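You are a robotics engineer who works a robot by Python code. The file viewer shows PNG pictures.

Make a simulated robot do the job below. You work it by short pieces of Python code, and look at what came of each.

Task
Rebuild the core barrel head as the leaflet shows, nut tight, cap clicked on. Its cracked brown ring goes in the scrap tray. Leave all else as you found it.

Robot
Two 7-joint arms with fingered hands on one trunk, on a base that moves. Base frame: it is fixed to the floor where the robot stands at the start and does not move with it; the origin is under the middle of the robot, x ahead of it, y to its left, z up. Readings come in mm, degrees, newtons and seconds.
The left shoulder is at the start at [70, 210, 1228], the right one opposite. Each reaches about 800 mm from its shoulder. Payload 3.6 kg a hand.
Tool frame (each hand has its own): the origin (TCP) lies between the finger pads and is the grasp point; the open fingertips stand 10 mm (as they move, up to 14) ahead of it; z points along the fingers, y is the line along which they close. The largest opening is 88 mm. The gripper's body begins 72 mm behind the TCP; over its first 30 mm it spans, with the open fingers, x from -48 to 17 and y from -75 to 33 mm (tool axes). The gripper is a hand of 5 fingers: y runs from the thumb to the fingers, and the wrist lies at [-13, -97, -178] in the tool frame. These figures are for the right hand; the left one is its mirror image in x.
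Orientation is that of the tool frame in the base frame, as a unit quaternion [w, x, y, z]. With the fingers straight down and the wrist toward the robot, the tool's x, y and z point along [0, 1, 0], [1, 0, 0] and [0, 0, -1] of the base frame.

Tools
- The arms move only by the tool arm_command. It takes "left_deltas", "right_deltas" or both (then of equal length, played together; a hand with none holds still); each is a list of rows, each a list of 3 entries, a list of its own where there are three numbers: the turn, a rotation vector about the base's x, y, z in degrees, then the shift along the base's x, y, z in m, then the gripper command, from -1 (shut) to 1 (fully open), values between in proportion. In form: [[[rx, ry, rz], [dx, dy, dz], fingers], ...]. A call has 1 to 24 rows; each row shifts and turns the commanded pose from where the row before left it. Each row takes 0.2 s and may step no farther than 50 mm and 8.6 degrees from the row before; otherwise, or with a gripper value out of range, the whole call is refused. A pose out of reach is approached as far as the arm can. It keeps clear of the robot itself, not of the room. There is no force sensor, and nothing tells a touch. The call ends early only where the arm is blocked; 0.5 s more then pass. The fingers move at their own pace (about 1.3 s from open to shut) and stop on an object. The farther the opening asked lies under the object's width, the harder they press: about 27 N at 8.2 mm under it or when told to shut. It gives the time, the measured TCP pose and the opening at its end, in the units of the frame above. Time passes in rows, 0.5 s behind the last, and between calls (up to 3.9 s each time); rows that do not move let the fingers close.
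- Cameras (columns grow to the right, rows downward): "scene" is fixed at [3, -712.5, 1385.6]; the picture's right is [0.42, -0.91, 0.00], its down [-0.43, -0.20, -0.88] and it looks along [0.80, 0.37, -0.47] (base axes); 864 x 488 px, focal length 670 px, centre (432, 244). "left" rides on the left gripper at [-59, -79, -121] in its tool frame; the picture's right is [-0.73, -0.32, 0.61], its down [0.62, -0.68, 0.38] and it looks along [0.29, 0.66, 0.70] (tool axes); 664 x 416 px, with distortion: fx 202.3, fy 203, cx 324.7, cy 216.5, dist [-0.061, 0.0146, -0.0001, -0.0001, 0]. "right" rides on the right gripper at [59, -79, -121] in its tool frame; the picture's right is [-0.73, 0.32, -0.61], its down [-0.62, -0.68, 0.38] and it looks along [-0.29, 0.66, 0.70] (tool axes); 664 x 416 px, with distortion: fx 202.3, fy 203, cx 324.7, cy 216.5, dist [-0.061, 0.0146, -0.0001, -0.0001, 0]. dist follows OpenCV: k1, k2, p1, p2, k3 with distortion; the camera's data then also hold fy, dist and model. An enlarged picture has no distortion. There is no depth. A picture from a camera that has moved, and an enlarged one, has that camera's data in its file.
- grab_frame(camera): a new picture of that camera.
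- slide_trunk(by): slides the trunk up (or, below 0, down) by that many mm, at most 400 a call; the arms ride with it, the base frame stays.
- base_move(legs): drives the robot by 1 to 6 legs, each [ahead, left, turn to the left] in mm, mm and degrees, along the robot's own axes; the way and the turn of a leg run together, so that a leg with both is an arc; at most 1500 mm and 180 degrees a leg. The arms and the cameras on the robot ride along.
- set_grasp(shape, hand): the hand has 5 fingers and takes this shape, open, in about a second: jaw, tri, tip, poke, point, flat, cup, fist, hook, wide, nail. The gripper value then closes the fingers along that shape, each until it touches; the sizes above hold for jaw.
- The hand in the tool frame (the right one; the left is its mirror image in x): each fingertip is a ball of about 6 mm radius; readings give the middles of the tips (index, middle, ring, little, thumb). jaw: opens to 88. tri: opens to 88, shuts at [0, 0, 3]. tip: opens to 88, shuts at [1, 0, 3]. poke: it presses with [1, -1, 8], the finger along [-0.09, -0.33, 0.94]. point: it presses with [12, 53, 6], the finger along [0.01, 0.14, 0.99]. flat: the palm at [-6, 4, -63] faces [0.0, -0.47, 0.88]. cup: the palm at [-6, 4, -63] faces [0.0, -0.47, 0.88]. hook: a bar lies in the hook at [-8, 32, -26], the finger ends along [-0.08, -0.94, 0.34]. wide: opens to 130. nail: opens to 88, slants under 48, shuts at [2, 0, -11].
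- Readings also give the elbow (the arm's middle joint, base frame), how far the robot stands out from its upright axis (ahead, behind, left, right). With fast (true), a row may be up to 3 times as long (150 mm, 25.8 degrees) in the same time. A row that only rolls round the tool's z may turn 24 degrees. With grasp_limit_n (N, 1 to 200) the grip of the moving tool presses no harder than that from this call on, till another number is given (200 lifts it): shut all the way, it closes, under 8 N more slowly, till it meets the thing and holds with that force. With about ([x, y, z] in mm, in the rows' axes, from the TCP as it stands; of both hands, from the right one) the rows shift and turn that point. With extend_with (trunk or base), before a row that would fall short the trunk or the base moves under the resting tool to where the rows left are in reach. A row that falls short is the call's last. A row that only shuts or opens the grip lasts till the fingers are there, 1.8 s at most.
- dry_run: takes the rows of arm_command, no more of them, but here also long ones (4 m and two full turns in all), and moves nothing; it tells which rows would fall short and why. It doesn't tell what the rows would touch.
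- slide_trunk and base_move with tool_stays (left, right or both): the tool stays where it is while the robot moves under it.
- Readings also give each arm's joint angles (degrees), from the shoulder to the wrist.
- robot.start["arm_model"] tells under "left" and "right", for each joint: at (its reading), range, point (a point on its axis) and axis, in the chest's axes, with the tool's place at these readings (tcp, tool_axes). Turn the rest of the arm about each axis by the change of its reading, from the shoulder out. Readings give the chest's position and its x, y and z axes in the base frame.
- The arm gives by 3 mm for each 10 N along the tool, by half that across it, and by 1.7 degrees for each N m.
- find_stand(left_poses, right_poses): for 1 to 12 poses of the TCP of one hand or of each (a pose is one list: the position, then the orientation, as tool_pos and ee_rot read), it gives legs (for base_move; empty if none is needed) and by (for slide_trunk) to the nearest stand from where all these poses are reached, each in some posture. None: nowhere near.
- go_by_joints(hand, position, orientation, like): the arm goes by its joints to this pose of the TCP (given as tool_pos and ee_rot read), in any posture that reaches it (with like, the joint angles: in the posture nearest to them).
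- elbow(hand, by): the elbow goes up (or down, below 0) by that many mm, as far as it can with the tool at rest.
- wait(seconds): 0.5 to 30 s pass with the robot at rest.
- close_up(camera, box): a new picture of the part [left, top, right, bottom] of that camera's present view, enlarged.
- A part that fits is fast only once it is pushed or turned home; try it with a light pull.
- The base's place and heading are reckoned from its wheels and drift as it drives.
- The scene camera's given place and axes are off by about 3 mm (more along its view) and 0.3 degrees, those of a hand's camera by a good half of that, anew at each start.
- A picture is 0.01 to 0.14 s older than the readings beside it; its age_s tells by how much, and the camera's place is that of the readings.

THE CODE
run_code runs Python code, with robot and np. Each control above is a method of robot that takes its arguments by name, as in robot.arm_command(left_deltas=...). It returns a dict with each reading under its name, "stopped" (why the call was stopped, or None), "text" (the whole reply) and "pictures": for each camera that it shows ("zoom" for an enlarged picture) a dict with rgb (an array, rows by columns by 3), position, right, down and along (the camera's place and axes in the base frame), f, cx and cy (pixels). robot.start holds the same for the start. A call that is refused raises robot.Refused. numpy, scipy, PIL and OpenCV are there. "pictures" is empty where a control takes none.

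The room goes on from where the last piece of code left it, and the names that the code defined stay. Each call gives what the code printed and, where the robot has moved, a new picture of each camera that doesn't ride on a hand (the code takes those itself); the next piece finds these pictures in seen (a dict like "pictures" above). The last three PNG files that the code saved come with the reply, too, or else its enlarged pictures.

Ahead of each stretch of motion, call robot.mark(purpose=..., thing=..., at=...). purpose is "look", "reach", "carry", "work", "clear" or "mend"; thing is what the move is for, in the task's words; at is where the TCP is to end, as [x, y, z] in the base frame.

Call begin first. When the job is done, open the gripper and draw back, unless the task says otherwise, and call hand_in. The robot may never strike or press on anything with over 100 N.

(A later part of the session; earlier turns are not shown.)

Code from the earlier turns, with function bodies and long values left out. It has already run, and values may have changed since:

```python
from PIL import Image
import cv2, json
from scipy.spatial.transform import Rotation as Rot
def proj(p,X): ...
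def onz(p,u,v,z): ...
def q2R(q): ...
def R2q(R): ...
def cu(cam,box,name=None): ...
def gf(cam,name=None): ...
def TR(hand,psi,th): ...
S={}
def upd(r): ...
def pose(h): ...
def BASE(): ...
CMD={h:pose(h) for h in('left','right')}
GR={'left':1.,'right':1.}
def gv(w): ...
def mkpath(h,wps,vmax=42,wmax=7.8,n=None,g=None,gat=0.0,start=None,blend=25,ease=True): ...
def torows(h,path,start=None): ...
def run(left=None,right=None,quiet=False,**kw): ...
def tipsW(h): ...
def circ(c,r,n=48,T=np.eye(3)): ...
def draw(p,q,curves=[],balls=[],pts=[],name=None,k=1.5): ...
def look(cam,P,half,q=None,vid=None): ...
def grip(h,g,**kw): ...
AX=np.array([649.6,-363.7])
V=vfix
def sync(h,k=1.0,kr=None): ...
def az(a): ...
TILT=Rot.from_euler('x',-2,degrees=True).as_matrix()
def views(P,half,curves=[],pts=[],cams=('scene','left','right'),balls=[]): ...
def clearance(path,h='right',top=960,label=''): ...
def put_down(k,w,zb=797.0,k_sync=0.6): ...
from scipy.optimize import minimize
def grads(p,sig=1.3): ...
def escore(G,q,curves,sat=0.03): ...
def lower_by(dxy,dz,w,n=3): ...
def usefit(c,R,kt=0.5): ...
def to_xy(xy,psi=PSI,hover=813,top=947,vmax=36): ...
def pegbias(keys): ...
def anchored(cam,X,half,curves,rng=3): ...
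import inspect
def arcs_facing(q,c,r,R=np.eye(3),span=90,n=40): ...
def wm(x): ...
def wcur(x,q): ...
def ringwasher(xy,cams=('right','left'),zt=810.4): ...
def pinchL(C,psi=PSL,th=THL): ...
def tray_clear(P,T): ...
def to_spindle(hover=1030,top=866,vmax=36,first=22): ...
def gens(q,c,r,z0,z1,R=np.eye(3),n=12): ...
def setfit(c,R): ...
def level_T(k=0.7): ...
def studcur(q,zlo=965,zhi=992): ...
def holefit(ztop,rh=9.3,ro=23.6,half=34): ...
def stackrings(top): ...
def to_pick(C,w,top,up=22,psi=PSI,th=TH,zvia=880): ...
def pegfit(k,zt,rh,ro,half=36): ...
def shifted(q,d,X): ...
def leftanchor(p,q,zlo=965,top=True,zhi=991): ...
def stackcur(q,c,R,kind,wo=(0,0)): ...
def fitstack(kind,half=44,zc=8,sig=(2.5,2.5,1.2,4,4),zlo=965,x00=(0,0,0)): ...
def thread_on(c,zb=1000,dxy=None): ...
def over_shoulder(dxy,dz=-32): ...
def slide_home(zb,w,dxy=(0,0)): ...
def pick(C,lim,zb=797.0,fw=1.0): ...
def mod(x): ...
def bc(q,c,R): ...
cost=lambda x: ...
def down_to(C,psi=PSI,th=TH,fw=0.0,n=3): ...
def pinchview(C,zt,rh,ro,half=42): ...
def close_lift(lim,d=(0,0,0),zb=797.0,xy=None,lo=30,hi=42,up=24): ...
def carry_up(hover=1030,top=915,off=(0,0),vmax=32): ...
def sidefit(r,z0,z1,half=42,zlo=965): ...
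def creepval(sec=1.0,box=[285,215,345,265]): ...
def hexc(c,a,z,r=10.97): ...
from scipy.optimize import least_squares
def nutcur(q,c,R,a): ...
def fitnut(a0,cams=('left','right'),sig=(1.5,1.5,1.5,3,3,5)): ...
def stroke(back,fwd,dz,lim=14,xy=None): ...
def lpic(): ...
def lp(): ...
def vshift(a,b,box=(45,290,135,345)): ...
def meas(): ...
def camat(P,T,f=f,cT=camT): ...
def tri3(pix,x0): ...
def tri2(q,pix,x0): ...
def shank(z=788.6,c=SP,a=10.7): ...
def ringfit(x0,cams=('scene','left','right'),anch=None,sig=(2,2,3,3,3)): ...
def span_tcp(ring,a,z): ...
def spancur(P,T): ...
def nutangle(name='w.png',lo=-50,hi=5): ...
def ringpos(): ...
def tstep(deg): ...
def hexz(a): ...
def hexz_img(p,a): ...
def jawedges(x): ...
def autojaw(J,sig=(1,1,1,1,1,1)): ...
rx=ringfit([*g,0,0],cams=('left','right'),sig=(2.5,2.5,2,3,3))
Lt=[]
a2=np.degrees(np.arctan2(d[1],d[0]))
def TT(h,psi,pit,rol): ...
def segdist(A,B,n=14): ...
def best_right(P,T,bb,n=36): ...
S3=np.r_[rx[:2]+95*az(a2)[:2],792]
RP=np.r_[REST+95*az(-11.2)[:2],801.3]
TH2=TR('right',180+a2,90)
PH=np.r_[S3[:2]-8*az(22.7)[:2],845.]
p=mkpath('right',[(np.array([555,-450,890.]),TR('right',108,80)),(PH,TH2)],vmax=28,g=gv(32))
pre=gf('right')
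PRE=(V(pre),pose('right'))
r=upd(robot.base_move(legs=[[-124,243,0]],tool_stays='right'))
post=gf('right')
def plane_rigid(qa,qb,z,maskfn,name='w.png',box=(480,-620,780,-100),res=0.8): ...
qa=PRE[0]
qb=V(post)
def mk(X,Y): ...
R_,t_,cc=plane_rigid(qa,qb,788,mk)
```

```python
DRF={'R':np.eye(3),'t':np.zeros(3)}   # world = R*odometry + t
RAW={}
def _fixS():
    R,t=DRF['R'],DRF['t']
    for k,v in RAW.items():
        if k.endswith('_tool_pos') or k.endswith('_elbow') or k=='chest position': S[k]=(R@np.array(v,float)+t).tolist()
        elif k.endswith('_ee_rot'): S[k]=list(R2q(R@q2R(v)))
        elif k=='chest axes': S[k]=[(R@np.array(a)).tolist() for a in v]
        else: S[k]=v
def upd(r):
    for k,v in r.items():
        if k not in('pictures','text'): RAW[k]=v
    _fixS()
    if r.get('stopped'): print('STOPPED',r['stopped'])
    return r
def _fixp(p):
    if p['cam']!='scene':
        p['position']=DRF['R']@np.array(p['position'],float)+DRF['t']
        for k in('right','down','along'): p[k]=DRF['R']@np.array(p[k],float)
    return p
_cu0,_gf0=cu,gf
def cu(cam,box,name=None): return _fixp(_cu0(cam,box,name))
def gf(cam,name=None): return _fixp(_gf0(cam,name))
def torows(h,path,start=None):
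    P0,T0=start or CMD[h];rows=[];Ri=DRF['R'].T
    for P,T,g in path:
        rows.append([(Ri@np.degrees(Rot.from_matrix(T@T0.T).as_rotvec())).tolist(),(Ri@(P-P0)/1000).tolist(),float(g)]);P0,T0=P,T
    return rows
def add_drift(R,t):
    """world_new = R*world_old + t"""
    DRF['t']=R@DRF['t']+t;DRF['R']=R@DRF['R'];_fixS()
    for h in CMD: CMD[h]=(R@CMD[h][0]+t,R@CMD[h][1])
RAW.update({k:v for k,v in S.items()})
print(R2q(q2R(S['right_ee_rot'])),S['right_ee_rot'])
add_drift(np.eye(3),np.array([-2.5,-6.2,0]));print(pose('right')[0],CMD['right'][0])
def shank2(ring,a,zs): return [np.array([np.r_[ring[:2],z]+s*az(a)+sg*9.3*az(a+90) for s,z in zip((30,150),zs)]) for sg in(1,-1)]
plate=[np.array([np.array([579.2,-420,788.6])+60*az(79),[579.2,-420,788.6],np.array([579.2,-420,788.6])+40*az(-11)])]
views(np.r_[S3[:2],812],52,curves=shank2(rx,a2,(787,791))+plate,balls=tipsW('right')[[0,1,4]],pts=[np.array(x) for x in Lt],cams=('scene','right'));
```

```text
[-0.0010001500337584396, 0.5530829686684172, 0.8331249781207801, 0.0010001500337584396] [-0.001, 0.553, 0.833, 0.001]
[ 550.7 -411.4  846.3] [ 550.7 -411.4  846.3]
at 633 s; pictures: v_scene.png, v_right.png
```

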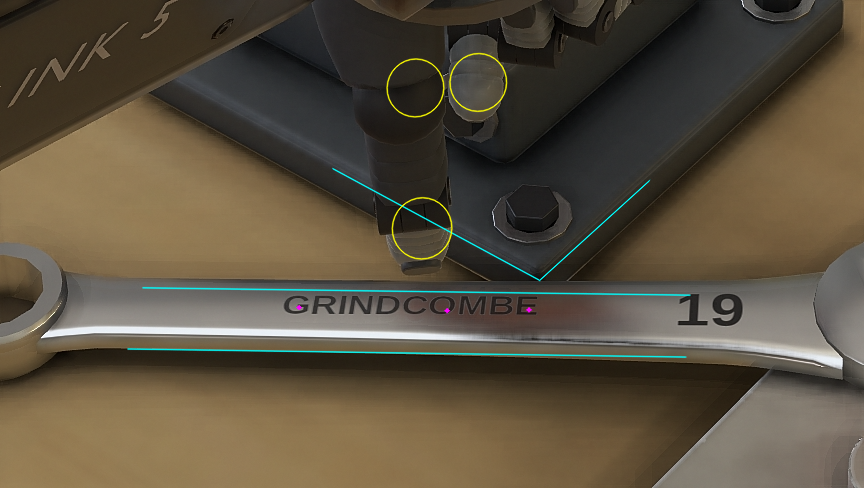

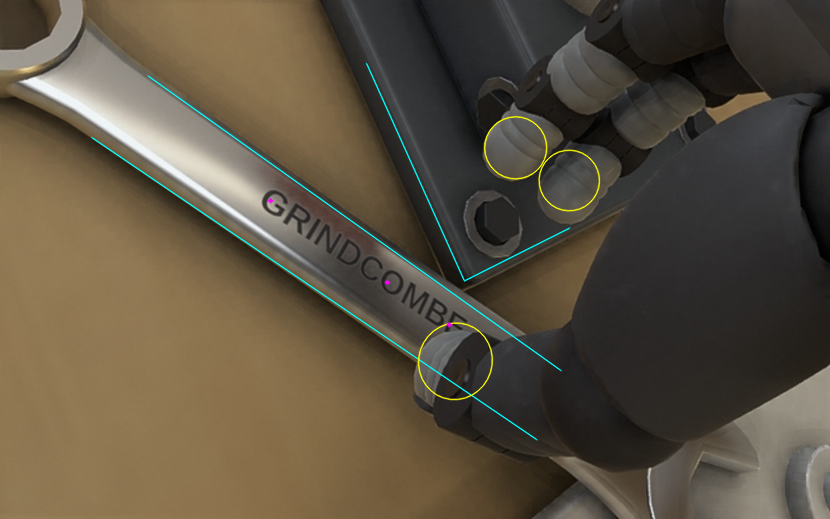

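```python
SG3=np.r_[rx[:2]+87*az(a2)[:2]-1.0*az(a2+90)[:2],792.6];TG3=TR('right',180+a2,90)@TILT
robot.mark(purpose='mend',thing='spanner',at=list(SG3))
p=mkpath('right',[(SG3+[0,0,30],TG3),(SG3+[0,0,11],TG3)],vmax=16,g=gv(29));run(right=p);print(S['right_fingertips'])
def sl(X): d=np.atleast_2d(X)[:,:2]-rx[:2];return np.c_[d@az(a2)[:2],d@az(a2+90)[:2],np.atleast_2d(X)[:,2]].round(1)
print(sl(tipsW('right')[[0,1,4]]))
views(np.r_[SG3[:2],797],36,curves=shank2(rx,a2,(787,791))+plate,balls=tipsW('right')[[0,1,4]],cams=('scene','right'));
```

```text
right pos [ 551.9 -399.3  804. ] err [-1.39 -0.69  0.4 ] rerr [-0.23 -0.03 -0.04] open 30.3 q [46.0, 48.9, -67.4, 75.6, 95.5, -40.9, -49.1] t 634.5 chest z 1227.9
[[7.5, 20.1, 3.6], [-6.8, 20.0, 3.4], [-21.1, -6.3, -46.5], [-30.0, -7.1, -51.8], [-1.1, -21.6, 2.4]]
[[ 79.6  17.7 801.1]
 [ 93.9  17.5 801.3]
 [ 88.2 -24.1 800.9]]
at 637 s; pictures: scene, v_scene.png, v_right.png
```

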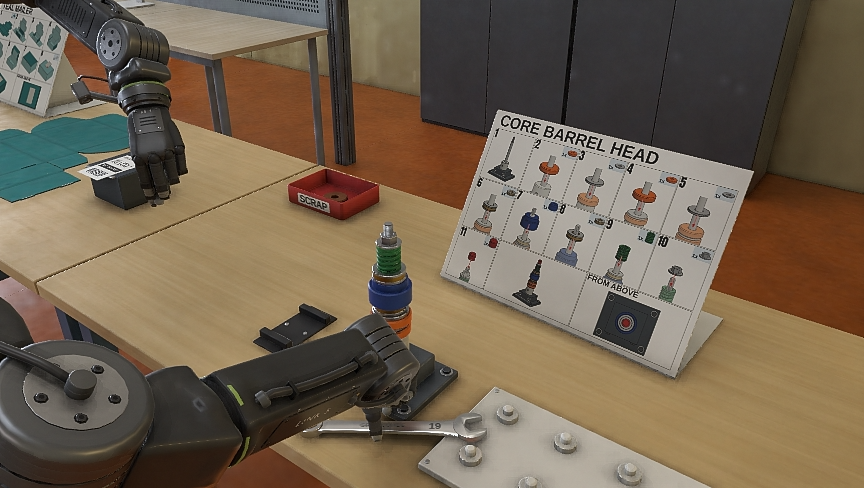

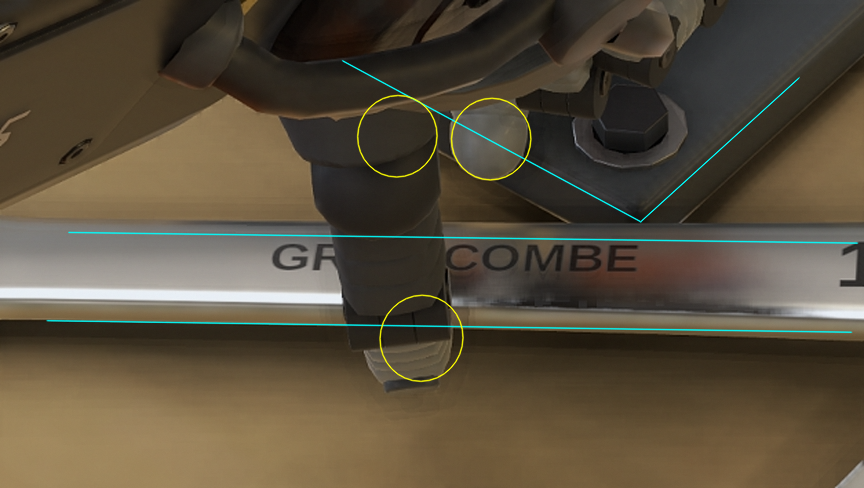

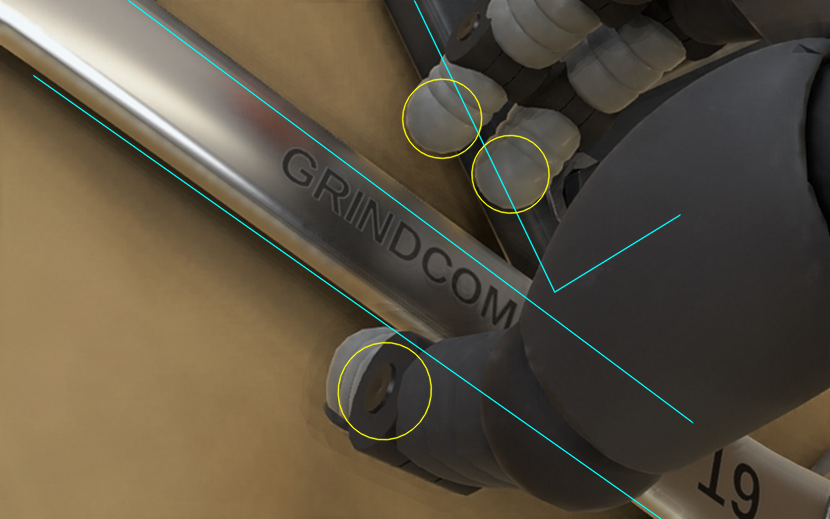

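```python
P,T=CMD['right'];P1=P+2.0*az(a2+90)-1.5*az(a2)
run(right=[(P1+[0,0,-2],T,GR['right']),(P1+[0,0,-8],T,GR['right']),(P1+[0,0,-11.6],T,GR['right'])]);print(S['right_fingertips']);print(sl(tipsW('right')[[0,1,4]]))
views(np.r_[SG3[:2],792],32,curves=[],balls=tipsW('right')[[0,1,4]],cams=('scene','right'));
```

```text
right pos [ 554.1 -396.   794. ] err [-0.46  0.45  2.  ] rerr [-0.11 -0.25  0.12] open 30.4 q [45.1, 47.5, -67.2, 73.8, 95.7, -40.2, -50.5] t 640.3 chest z 1228.1
[[7.5, 20.1, 3.6], [-6.0, 18.2, 1.3], [-21.1, -6.3, -46.5], [-30.0, -7.1, -51.8], [-1.1, -21.6, 2.4]]
[[ 77.4  21.  791.1]
 [ 90.9  19.  793.4]
 [ 86.1 -20.7 790.8]]
at 643 s; pictures: scene, v_scene.png, v_right.png
```

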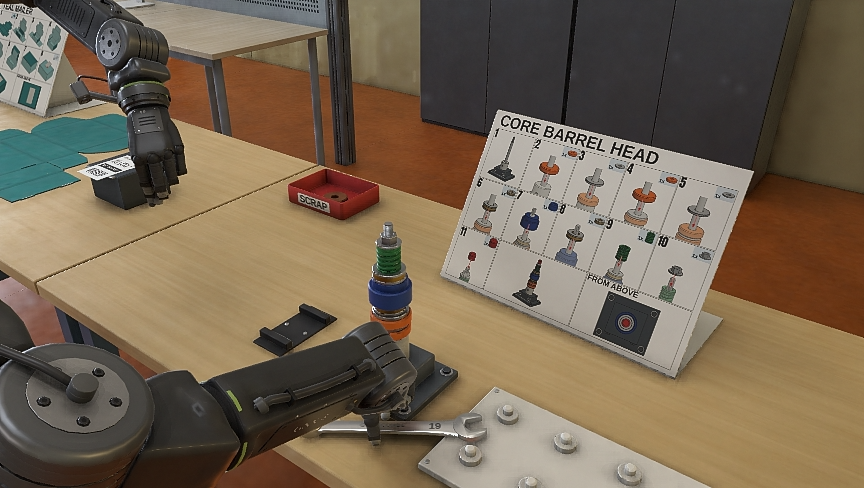

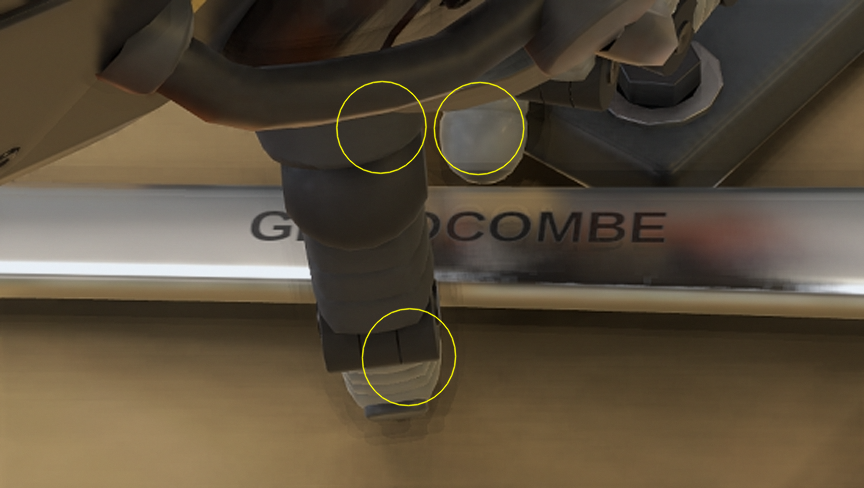

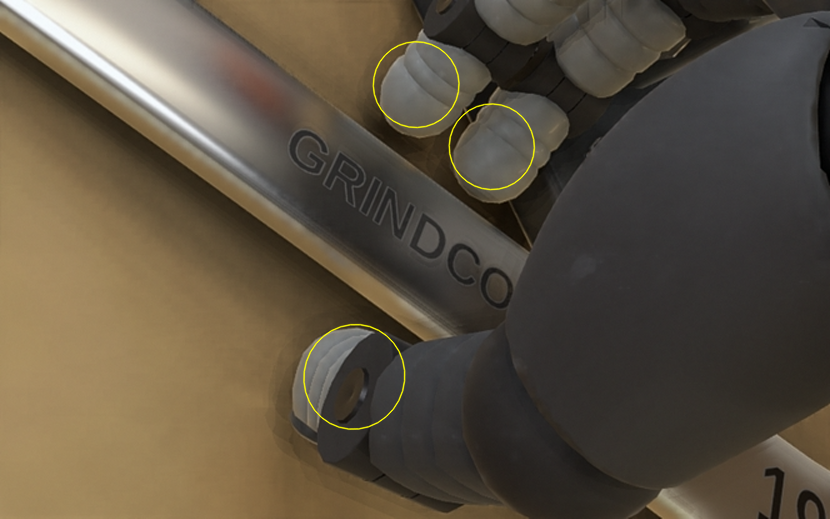

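```python
P,T=CMD['right'];P1=P-4.0*az(a2+90)-1.5*az(a2)
run(right=[(P1,T,GR['right']),(P1,T,GR['right'])]);print(sl(tipsW('right')[[0,1,4]]))
views(np.r_[SG3[:2],792],32,curves=[],balls=tipsW('right')[[0,1,4]],cams=('scene','right'));
```

```text
right pos [ 548.7 -397.6  793.5] err [-1.59 -0.99  1.5 ] rerr [-0.11 -0.25  0.12] open 31.6 q [44.5, 48.3, -67.0, 74.7, 95.9, -39.9, -50.6] t 645.9 chest z 1228.0
[[ 76.8  15.4 790.6]
 [ 91.7  19.4 790.5]
 [ 85.5 -26.3 790.3]]
at 649 s; pictures: scene, v_scene.png, v_right.png
```

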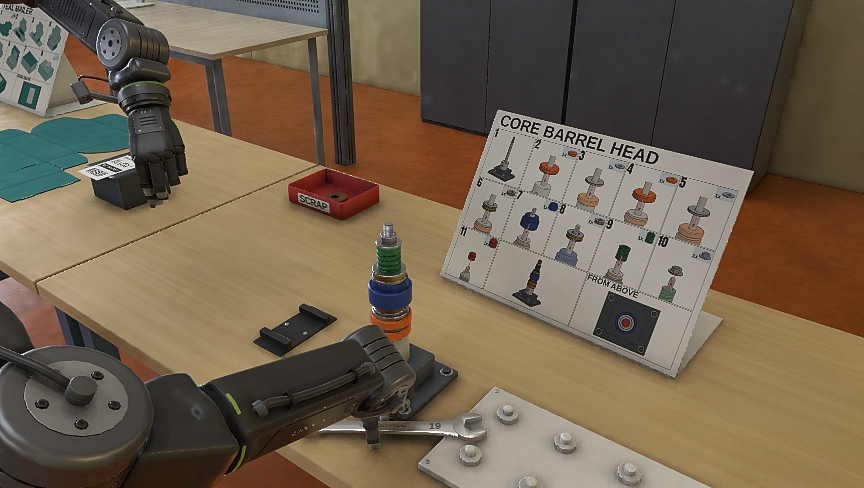

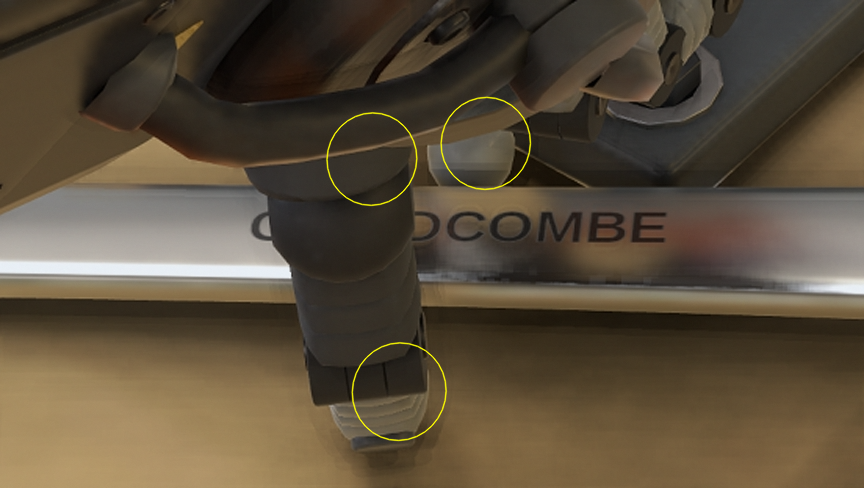

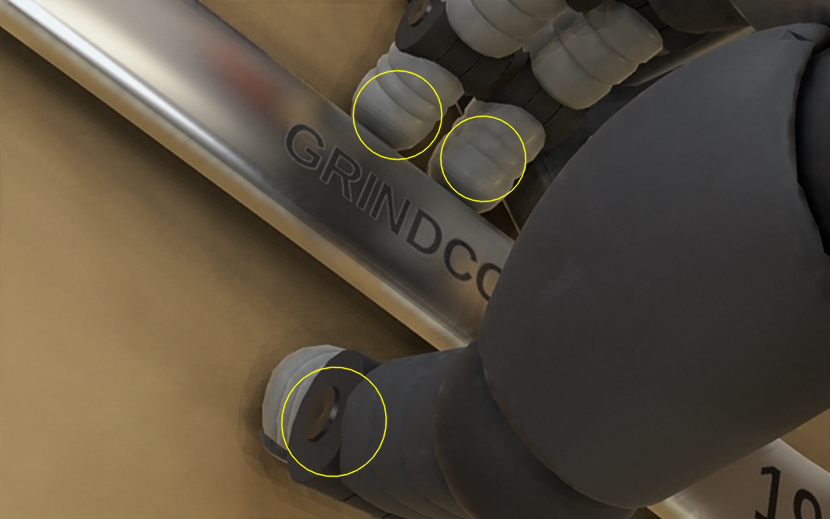

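```python
import inspect
print(pose('right'),CMD['right'],GR)
print(sl(tipsW('right')))
ps=gf('scene','s.png');pr=gf('right','r.png')
p=look('scene',np.array([548.7,-397.6,793.5]),130)
Image.fromarray(p['rgb']).save('z.png')
print(S.keys())
```

```text
(array([ 548.7, -397.6,  793.5]), array([[-0.39,  0.92,  0.04],
       [ 0.92,  0.39,  0.01],
       [-0.  ,  0.04, -1.  ]])) (array([ 550.29, -396.61,  792.  ]), array([[-0.39,  0.92,  0.03],
       [ 0.92,  0.39,  0.01],
       [ 0.  ,  0.03, -1.  ]])) {'left': -1, 'right': -0.34090909090909094}
[[ 76.8  15.4 790.6]
 [ 91.7  19.4 790.5]
 [105.3 -12.9 839.8]
 [114.1 -13.9 845.1]
 [ 85.5 -26.3 790.3]]
dict_keys(['stopped', 'time_s', 'left_tool_pos', 'left_ee_rot', 'left_opening', 'left_shape', 'left_fingertips', 'left_joint angles', 'left_elbow', 'right_tool_pos', 'right_ee_rot', 'right_opening', 'right_shape', 'right_fingertips', 'right_joint angles', 'right_elbow', 'trunk travel left (down, up)', 'robot x, y, heading', 'stands out', 'chest position', 'chest axes', 'arm_model', "left joints allow a turn about the tool's z of", "right joints allow a turn about the tool's z of", 'right hand out of reach, approached as far as the arm can'])
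at 652 s; pictures: s.png, r.png, z.png
```

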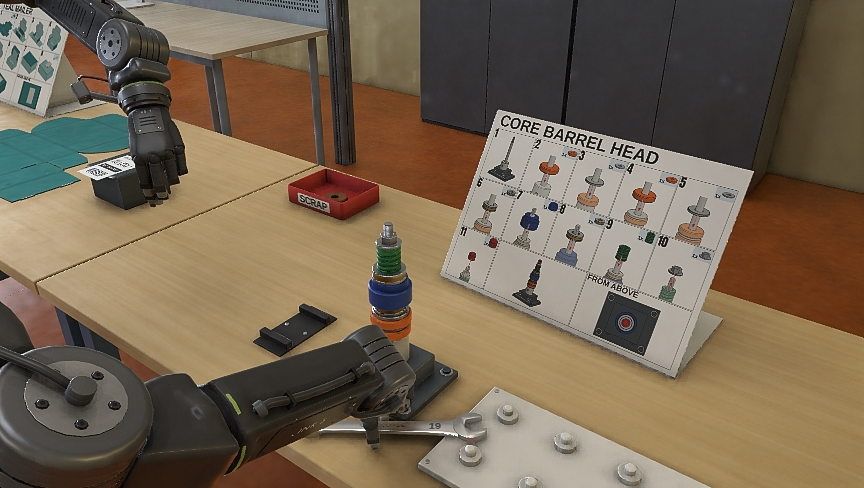

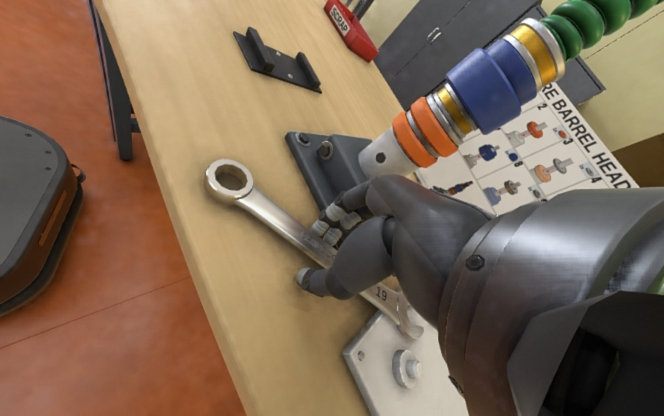

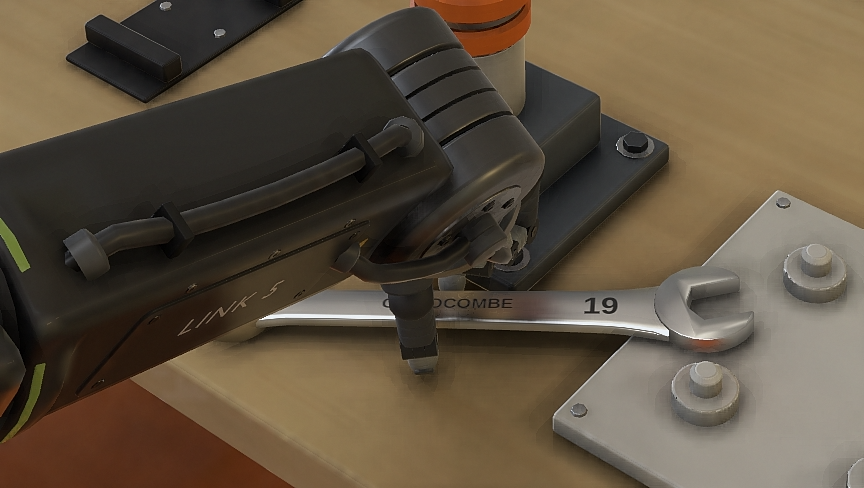

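```python
P,T=CMD['right'];lat=az(a2+90)
P1=P+lat*3.0+np.array([0,0,-1.0])
robot.mark(purpose='reach',thing='spanner',at=P1.round().tolist())
run(right=[(P1,T,gv(24))],grasp_limit_n=16,quiet=True)
grip('right',-1,grasp_limit_n=16)
print(sl(tipsW('right')),S['right_opening'])
pr=look('right',CMD['right'][0],70);Image.fromarray(pr['rgb']).save('r.png')
p=look('scene',np.array([548.7,-397.6,793.5]),130);Image.fromarray(p['rgb']).save('z.png')
```

```text
right pos [ 552.4 -396.1  791.1] err [-0.66 -0.65  0.1 ] rerr [-0.23 -0.03  0.03] open 17.3 q [44.8, 47.7, -67.3, 74.2, 95.4, -40.0, -50.2] t 655.0 chest z 1229.3
[[7.4, 14.2, 2.9], [-7.6, 13.7, 2.9], [-21.2, -3.5, -54.6], [-31.0, -5.3, -59.4], [0.1, -13.3, 2.5]]
[[ 76.9  13.4 788.7]
 [ 91.9  12.9 788.7]
 [105.3  -6.2 845.6]
 [115.1  -8.1 850.4]
 [ 84.3 -14.1 788.2]] 17.3
at 657 s; pictures: scene, r.png, z.png
```

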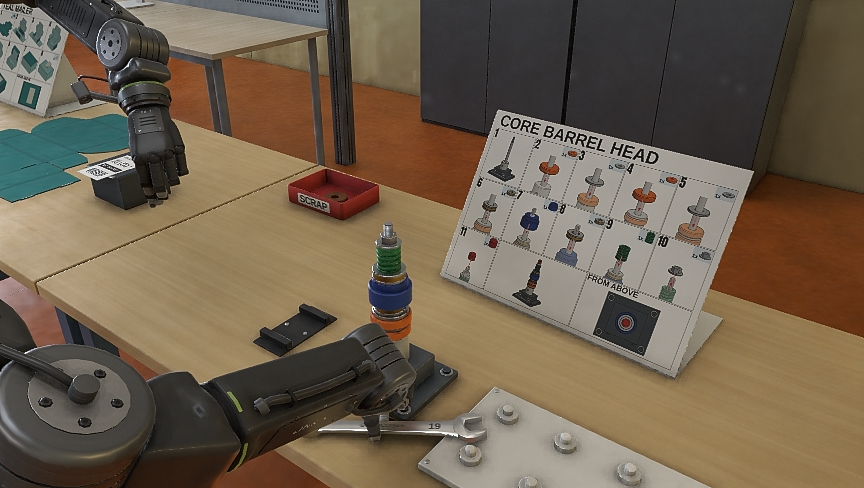

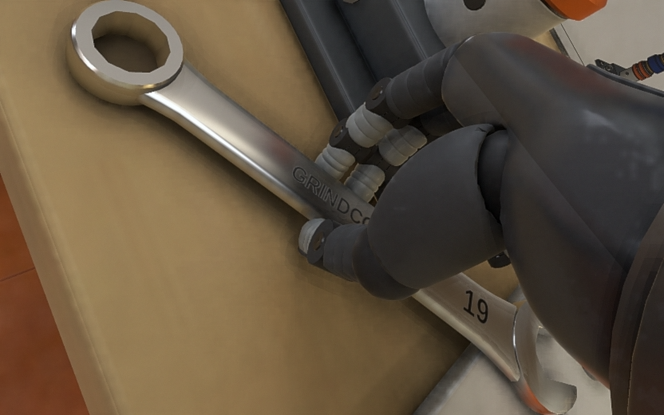

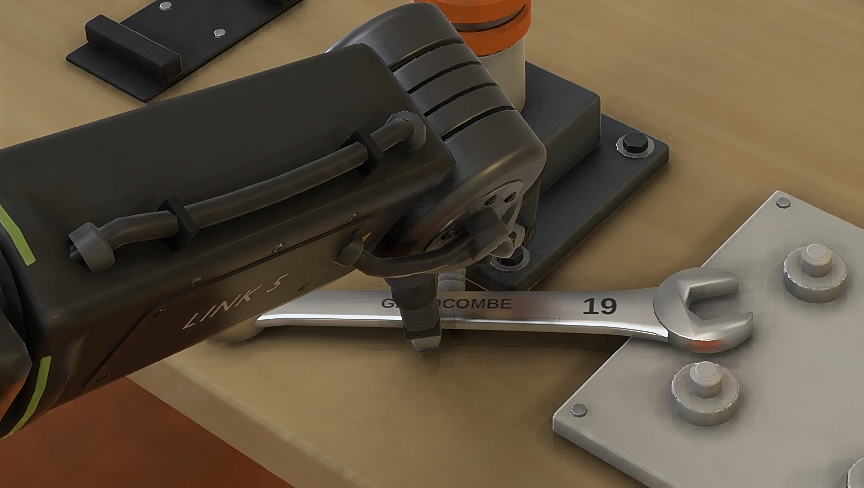

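```python
rx0=ringfit([rx[0],rx[1],rx[2],0,0],cams=('right',),sig=(1,1,.3,2,2))
PG,TG=pose('right')
P,T=CMD['right']
robot.mark(purpose='carry',thing='spanner',at=[607,-175,815])
run(right=[(P+[0,0,z],T,-1) for z in(2,5,9,12)])
print(sl(tipsW('right')),S['right_opening'])
pr=look('right',CMD['right'][0],70);Image.fromarray(pr['rgb']).save('r.png')
p=look('scene',np.array([548.7,-397.6,793.5]),130);Image.fromarray(p['rgb']).save('z.png')
```

```text
ring [ 520.68 -318.65  793.7    -1.79   -0.52] 0.83
right pos [ 552.  -397.   801.6] err [-1.06 -1.55 -1.4 ] rerr [-0.17  0.07 -0.04] open 17.0 q [45.6, 48.9, -67.2, 76.4, 94.6, -40.8, -48.2] t 661.6 chest z 1229.3
[[ 77.6  12.7 799.1]
 [ 91.8  12.1 799.2]
 [106.1  -6.9 856.1]
 [115.9  -8.8 860.9]
 [ 84.3 -14.5 799.4]] 17.0
at 664 s; pictures: scene, w.png, r.png, z.png
```

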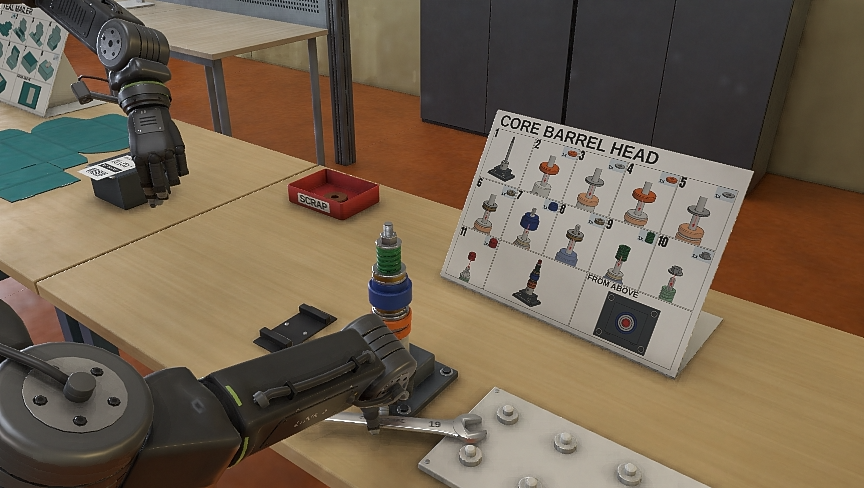

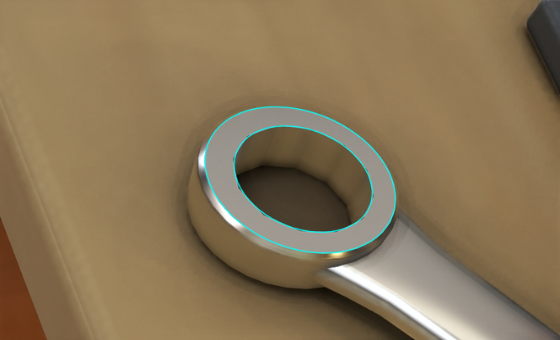

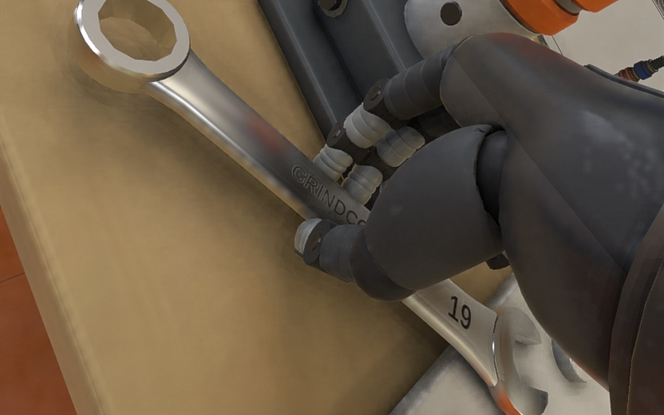

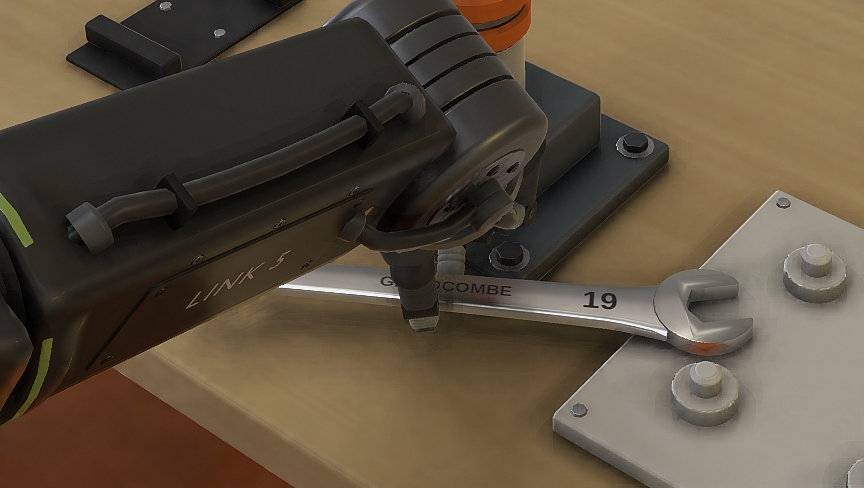

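```python
P,T=CMD['right'];u=az(a2);Pz=P.copy();Pz[2]=791.3
E=Pz-22*u
robot.mark(purpose='mend',thing='spanner',at=E.round().tolist())
path=[(Pz-u*s+[0,0,z],T,-1) for s,z in[(4,10),(10,8),(16,5.5),(20,3),(22,1),(22,0)]]
run(right=path)
print(sl(tipsW('right')),S['right_opening'])
pr=look('right',CMD['right'][0],90);Image.fromarray(pr['rgb']).save('r.png')
p=look('scene',np.array([548.7,-397.6,793.5]),130);Image.fromarray(p['rgb']).save('z.png')
```

```text
right pos [ 543.6 -376.7  791.8] err [-0.96 -1.54  0.5 ] rerr [-0.33  0.03 -0.04] open 17.7 q [43.5, 50.0, -68.4, 80.6, 91.2, -37.8, -44.1] t 665.9 chest z 1229.3
[[ 55.6  12.2 788.9]
 [ 70.9  12.7 788.8]
 [ 84.   -6.7 846.4]
 [ 93.7  -8.7 851.2]
 [ 62.  -14.6 790.6]] 17.7
at 668 s; pictures: scene, r.png, z.png
```

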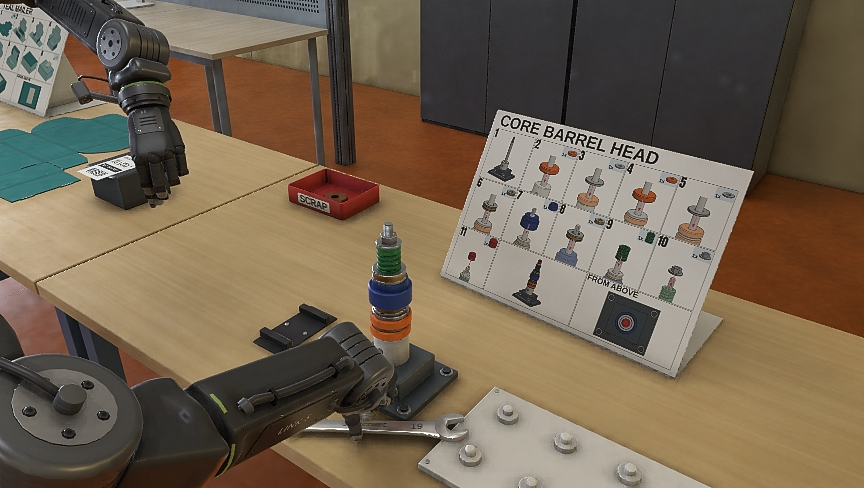

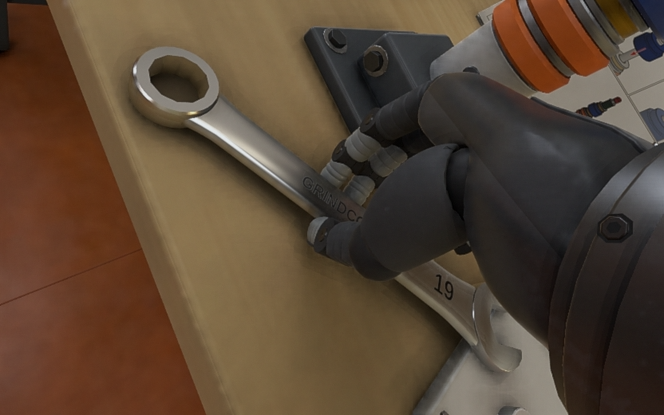

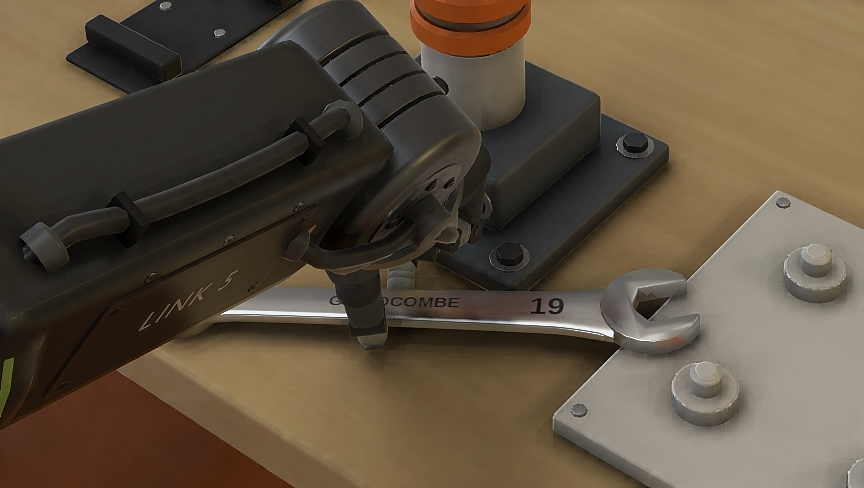

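```python
P,T=CMD['right'];u=az(a2)
E=P+22.5*u+az(a2+90)*0.5
robot.mark(purpose='mend',thing='spanner',at=E.round().tolist())
run(right=[(P,T,gv(28))],quiet=True)
run(right=[(P+(E-P)*k,T,gv(28)) for k in(0.25,0.75,1.0)])
print(sl(tipsW('right')),S['right_opening'])
rx1=ringfit([rx[0]-22*u[0],rx[1]-22*u[1],793,0,0],cams=('right',),sig=(1.5,1.5,.3,2,2));print(sl(rx1[:3]))
pr=look('right',CMD['right'][0],70);Image.fromarray(pr['rgb']).save('r.png')
p=look('scene',np.array([548.7,-397.6,793.5]),130);Image.fromarray(p['rgb']).save('z.png')
```

```text
right pos [ 552.5 -395.5  791.8] err [-1.21  0.22  0.5 ] rerr [-0.23 -0.03  0.12] open 27.2 q [44.4, 47.5, -66.5, 74.3, 95.0, -40.4, -50.1] t 671.8 chest z 1229.4
[[ 76.7  19.  788.9]
 [ 90.9  18.5 790. ]
 [105.1  -8.1 838.1]
 [113.7  -9.2 843.7]
 [ 83.7 -21.1 787.8]] 27.2
ring [ 514.03 -297.62  795.65   -2.39    0.47] 0.79
[[-21.3   1.8 795.7]]
at 677 s; pictures: scene, w.png, r.png, z.png
```

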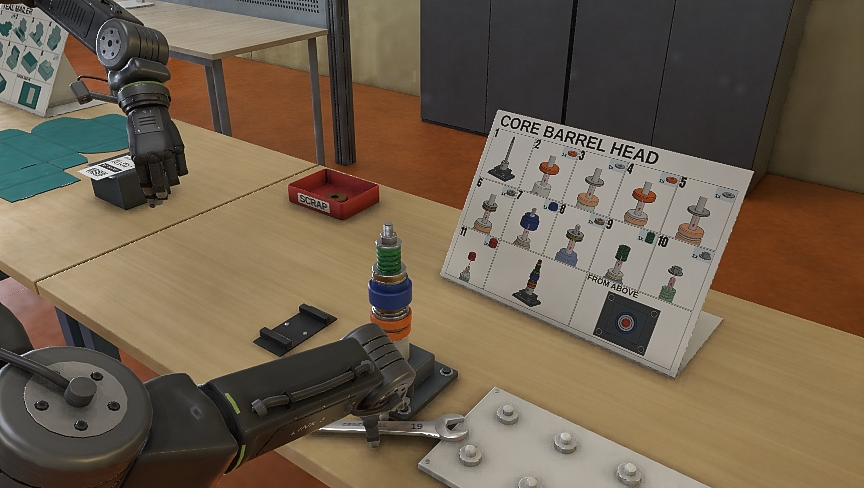

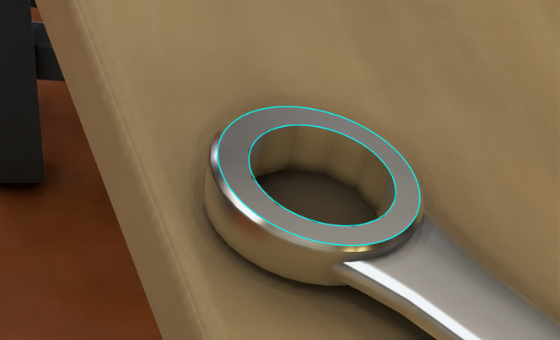

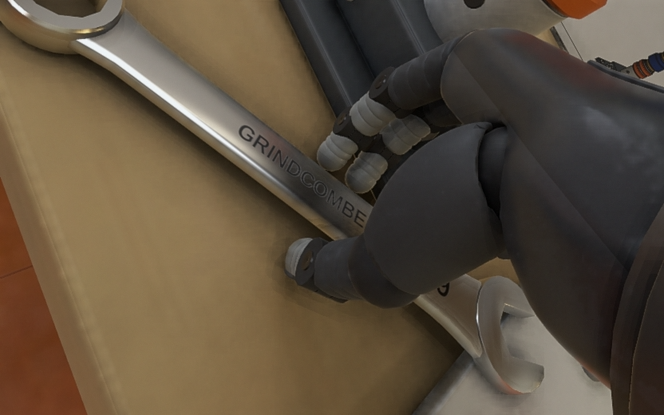

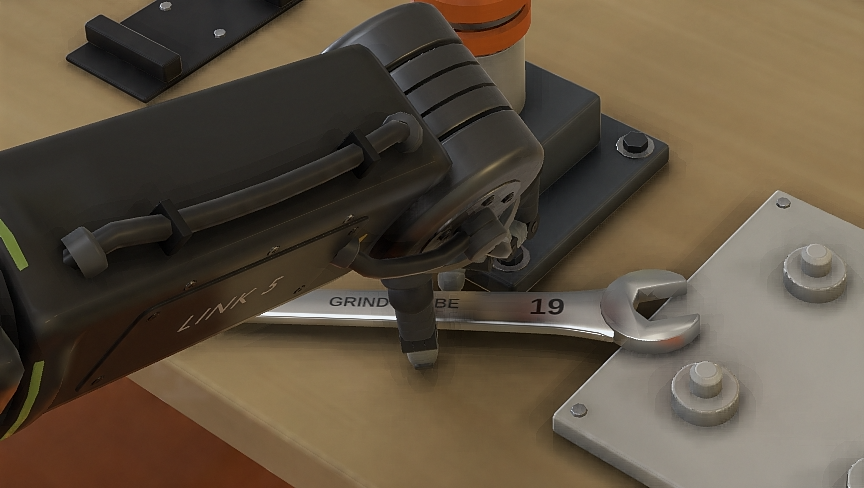

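```python
robot.mark(purpose='reach',thing='spanner',at=CMD['right'][0].round().tolist())
grip('right',-1,grasp_limit_n=16)
print(sl(tipsW('right')),S['right_opening'])
PG,TG=pose('right')
P,T=CMD['right']
robot.mark(purpose='carry',thing='spanner',at=[689,-179,801])
run(right=[(P+[0,0,z],T,-1) for z in(2,5,9,14)])
print(sl(tipsW('right')),S['right_opening'])
pr=look('right',CMD['right'][0],90);Image.fromarray(pr['rgb']).save('r.png')
p=look('scene',np.array([548.7,-397.6,793.5]),130);Image.fromarray(p['rgb']).save('z.png')
```

```text
right pos [ 553.  -397.   791.9] err [-0.71 -1.28  0.6 ] rerr [-0.23 -0.03 -0.04] open 4.9 q [44.5, 47.5, -66.6, 74.2, 94.8, -40.4, -50.0] t 679.5 chest z 1229.3
[[6.8, 7.5, 3.0], [-7.1, 4.0, -0.1], [-21.1, -3.7, -54.9], [-31.1, -4.5, -58.8], [2.2, -0.1, -0.6]]
[[ 78.6   7.  789.1]
 [ 92.5   3.3 792.2]
 [106.3  -6.2 846.7]
 [116.3  -7.2 850.6]
 [ 83.2  -0.8 792.5]] 4.9
right pos [ 553.5 -396.3  805.1] err [-0.21 -0.58 -0.2 ] rerr [-0.23 -0.03 -0.04] open 1.9 q [46.5, 49.0, -68.3, 76.5, 95.0, -40.5, -47.9] t 681.2 chest z 1229.3
[[ 77.6   6.1 802.5]
 [ 94.5   1.2 803.4]
 [105.8  -5.5 859.9]
 [115.8  -6.4 863.8]
 [ 84.4   1.8 806. ]] 1.9
at 684 s; pictures: scene, r.png, z.png
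```

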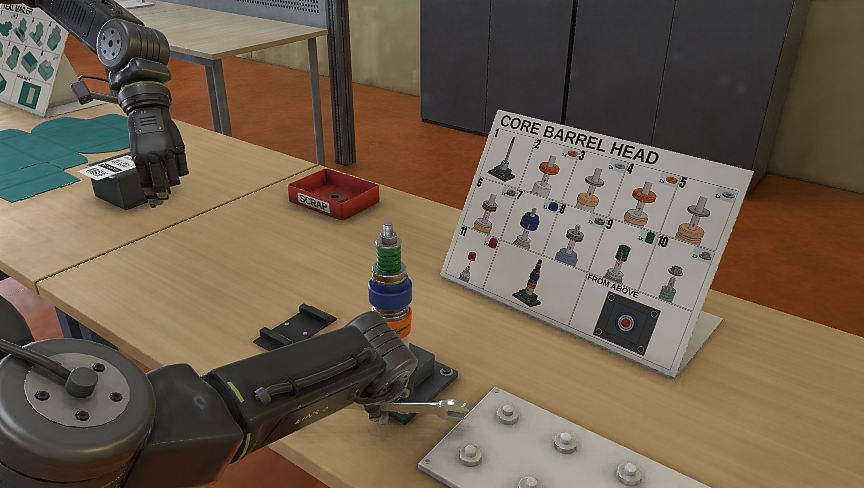

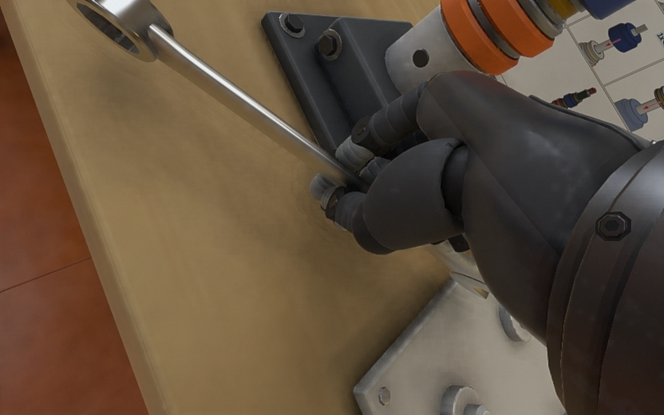

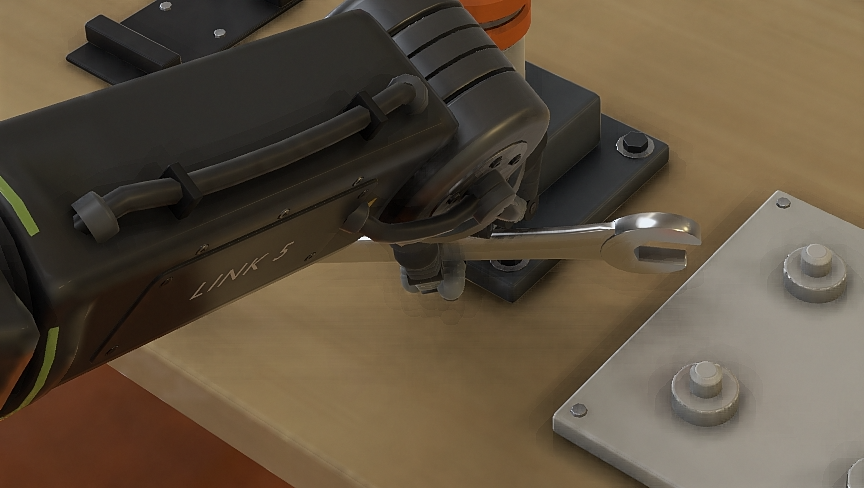

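```python
P,T=pose('right')
g0=np.r_[rx1[:2],815.]
pr=look('right',g0,45);Image.fromarray(pr['rgb']).save('r.png')
pt=look('right',P+[0,0,8],35);Image.fromarray(pt['rgb']).save('t.png')
p=look('scene',P+az(a2)*55+[0,0,8],80);Image.fromarray(p['rgb']).save('z.png')
print(S['right_fingertips'],S['right_opening'])
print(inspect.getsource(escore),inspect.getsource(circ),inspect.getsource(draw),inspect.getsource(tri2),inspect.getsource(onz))
```

```text
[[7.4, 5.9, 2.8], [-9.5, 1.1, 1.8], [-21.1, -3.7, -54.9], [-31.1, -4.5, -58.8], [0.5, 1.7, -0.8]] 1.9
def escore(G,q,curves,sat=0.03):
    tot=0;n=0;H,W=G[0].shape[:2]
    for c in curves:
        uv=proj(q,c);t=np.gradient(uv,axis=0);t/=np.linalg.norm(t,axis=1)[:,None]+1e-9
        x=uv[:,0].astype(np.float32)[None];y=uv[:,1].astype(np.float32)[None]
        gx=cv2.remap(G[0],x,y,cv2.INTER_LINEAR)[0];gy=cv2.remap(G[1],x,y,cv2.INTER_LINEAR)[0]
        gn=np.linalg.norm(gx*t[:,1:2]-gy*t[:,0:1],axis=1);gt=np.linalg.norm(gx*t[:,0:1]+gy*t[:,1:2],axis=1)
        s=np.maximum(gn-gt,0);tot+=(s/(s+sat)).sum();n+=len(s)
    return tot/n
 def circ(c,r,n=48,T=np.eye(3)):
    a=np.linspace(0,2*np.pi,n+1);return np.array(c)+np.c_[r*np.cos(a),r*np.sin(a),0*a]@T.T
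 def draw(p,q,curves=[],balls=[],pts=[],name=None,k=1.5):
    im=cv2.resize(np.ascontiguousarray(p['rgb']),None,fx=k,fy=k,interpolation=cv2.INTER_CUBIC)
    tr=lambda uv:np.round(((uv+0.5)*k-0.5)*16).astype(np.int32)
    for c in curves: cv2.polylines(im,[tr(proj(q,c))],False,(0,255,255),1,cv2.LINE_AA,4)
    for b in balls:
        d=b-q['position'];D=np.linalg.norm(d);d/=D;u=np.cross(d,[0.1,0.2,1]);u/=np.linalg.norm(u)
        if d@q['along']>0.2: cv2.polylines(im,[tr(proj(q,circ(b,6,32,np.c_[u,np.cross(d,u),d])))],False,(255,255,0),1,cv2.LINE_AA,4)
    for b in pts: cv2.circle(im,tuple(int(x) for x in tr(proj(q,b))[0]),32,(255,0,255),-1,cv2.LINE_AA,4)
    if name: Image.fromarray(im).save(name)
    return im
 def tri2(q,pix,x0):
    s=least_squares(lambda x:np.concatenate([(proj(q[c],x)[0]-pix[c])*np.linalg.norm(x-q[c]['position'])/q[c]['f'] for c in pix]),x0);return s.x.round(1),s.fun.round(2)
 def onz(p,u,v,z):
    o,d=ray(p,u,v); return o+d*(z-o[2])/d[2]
at 689 s; pictures: r.png, t.png, z.png
```

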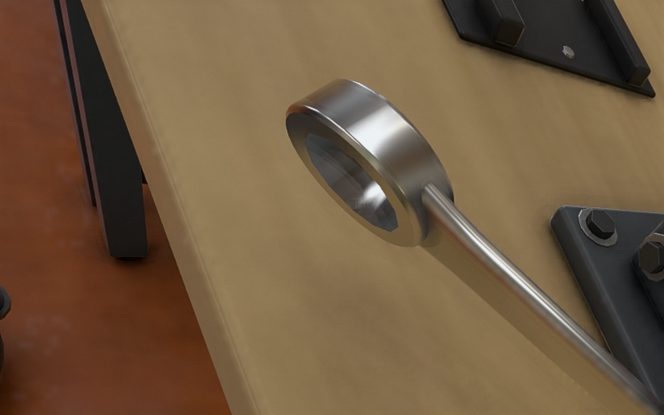

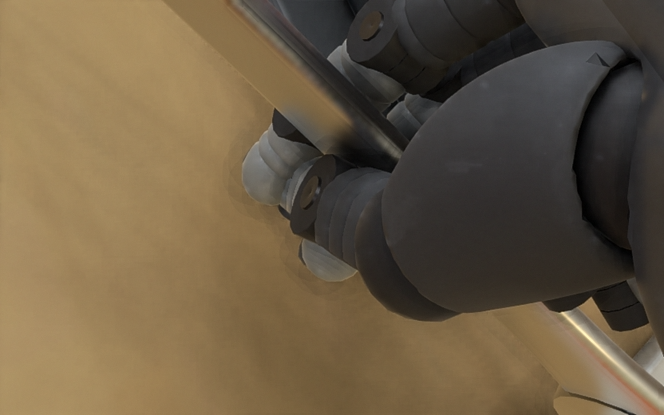

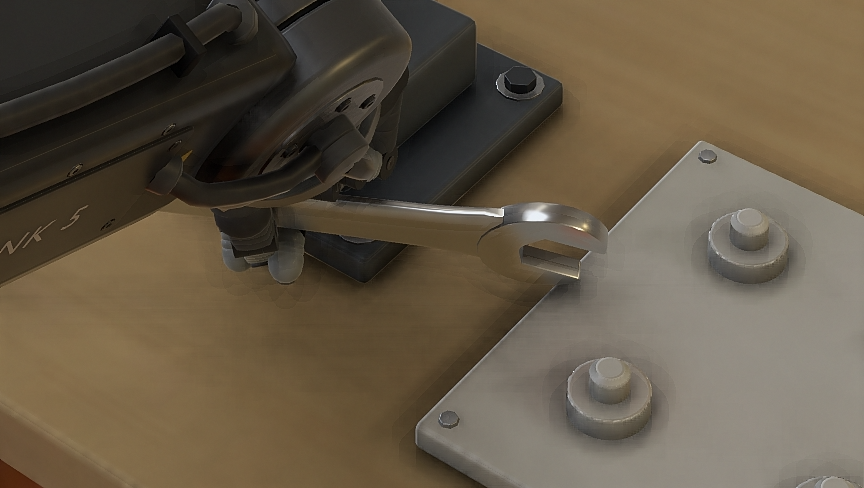

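```python
def spR(yaw,pitch,roll):
    # columns: along (ring->jaw), lateral(+ = finger side), lettering normal
    return Rot.from_euler('ZYX',[yaw,pitch,roll],degrees=True).as_matrix()
q=V(pr);G=grads(pr)
pix_out=np.array([[287,120],[296,112],[320,117],[355,143],[390,182],[411,225],[408,245],[380,240],[340,208],[305,167]],float)
def cur(x):
    R=spR(x[3],0,x[4]);c=np.array(x[:3])-R[:,2]*6.3
    return [circ(c,r,60,R) for r in(14.7,10.7)]
best=[]
rng=np.random.default_rng(0)
from scipy.spatial import cKDTree
def c0(x):
    uv=proj(q,circ(np.array(x[:3])-spR(x[3],0,x[4])[:,2]*6.3,14.7,300,spR(x[3],0,x[4])));return cKDTree(uv).query(pix_out)[0]
for roll0 in(-50,-70,-90,-120):
    s=least_squares(c0,[512,-298,820,a2,roll0],diff_step=1e-3,x_scale=[1,1,1,2,2]);
    s=minimize(lambda x:(c0(x)**2).sum(),s.x,method='Nelder-Mead',options=dict(initial_simplex=s.x+np.r_[np.zeros((1,5)),np.diag([3,3,3,5,5])],maxfev=1500))
    s2=minimize(lambda x:-escore(G,q,cur(x)),s.x,method='Nelder-Mead',options=dict(initial_simplex=s.x+np.r_[np.zeros((1,5)),np.diag([.5,.5,.5,2,2])],maxfev=1500))
    print(roll0,s.x.round(1),round(s.fun),s2.x.round(1),round(s2.fun,2),sl(s2.x[:3]));best.append((s2.fun,s2.x))
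xb=min(best,key=lambda a:a[0])[1]
draw(pr,q,curves=cur(xb),name='w.png')
```

```text
-50 [ 515.8 -297.3  831.7  -69.3  -74.1] 4 [ 515.5 -297.4  832.2  -68.7  -71.4] -0.72 [[-20.9   3.2 832.2]]
-70 [ 516.2 -296.6  831.   -69.3  -74.4] 5 [ 515.4 -297.5  832.3  -68.7  -71.4] -0.72 [[-20.9   3.1 832.3]]
-90 [ 515.8 -297.3  831.7  -69.3  -74.1] 4 [ 515.5 -297.4  832.2  -68.7  -71.4] -0.72 [[-20.9   3.2 832.2]]
-120 [ 516.2 -296.6  831.   -69.3  -74.4] 5 [ 515.4 -297.5  832.3  -68.7  -71.4] -0.72 [[-20.9   3.1 832.3]]
at 689 s; pictures: w.png
```

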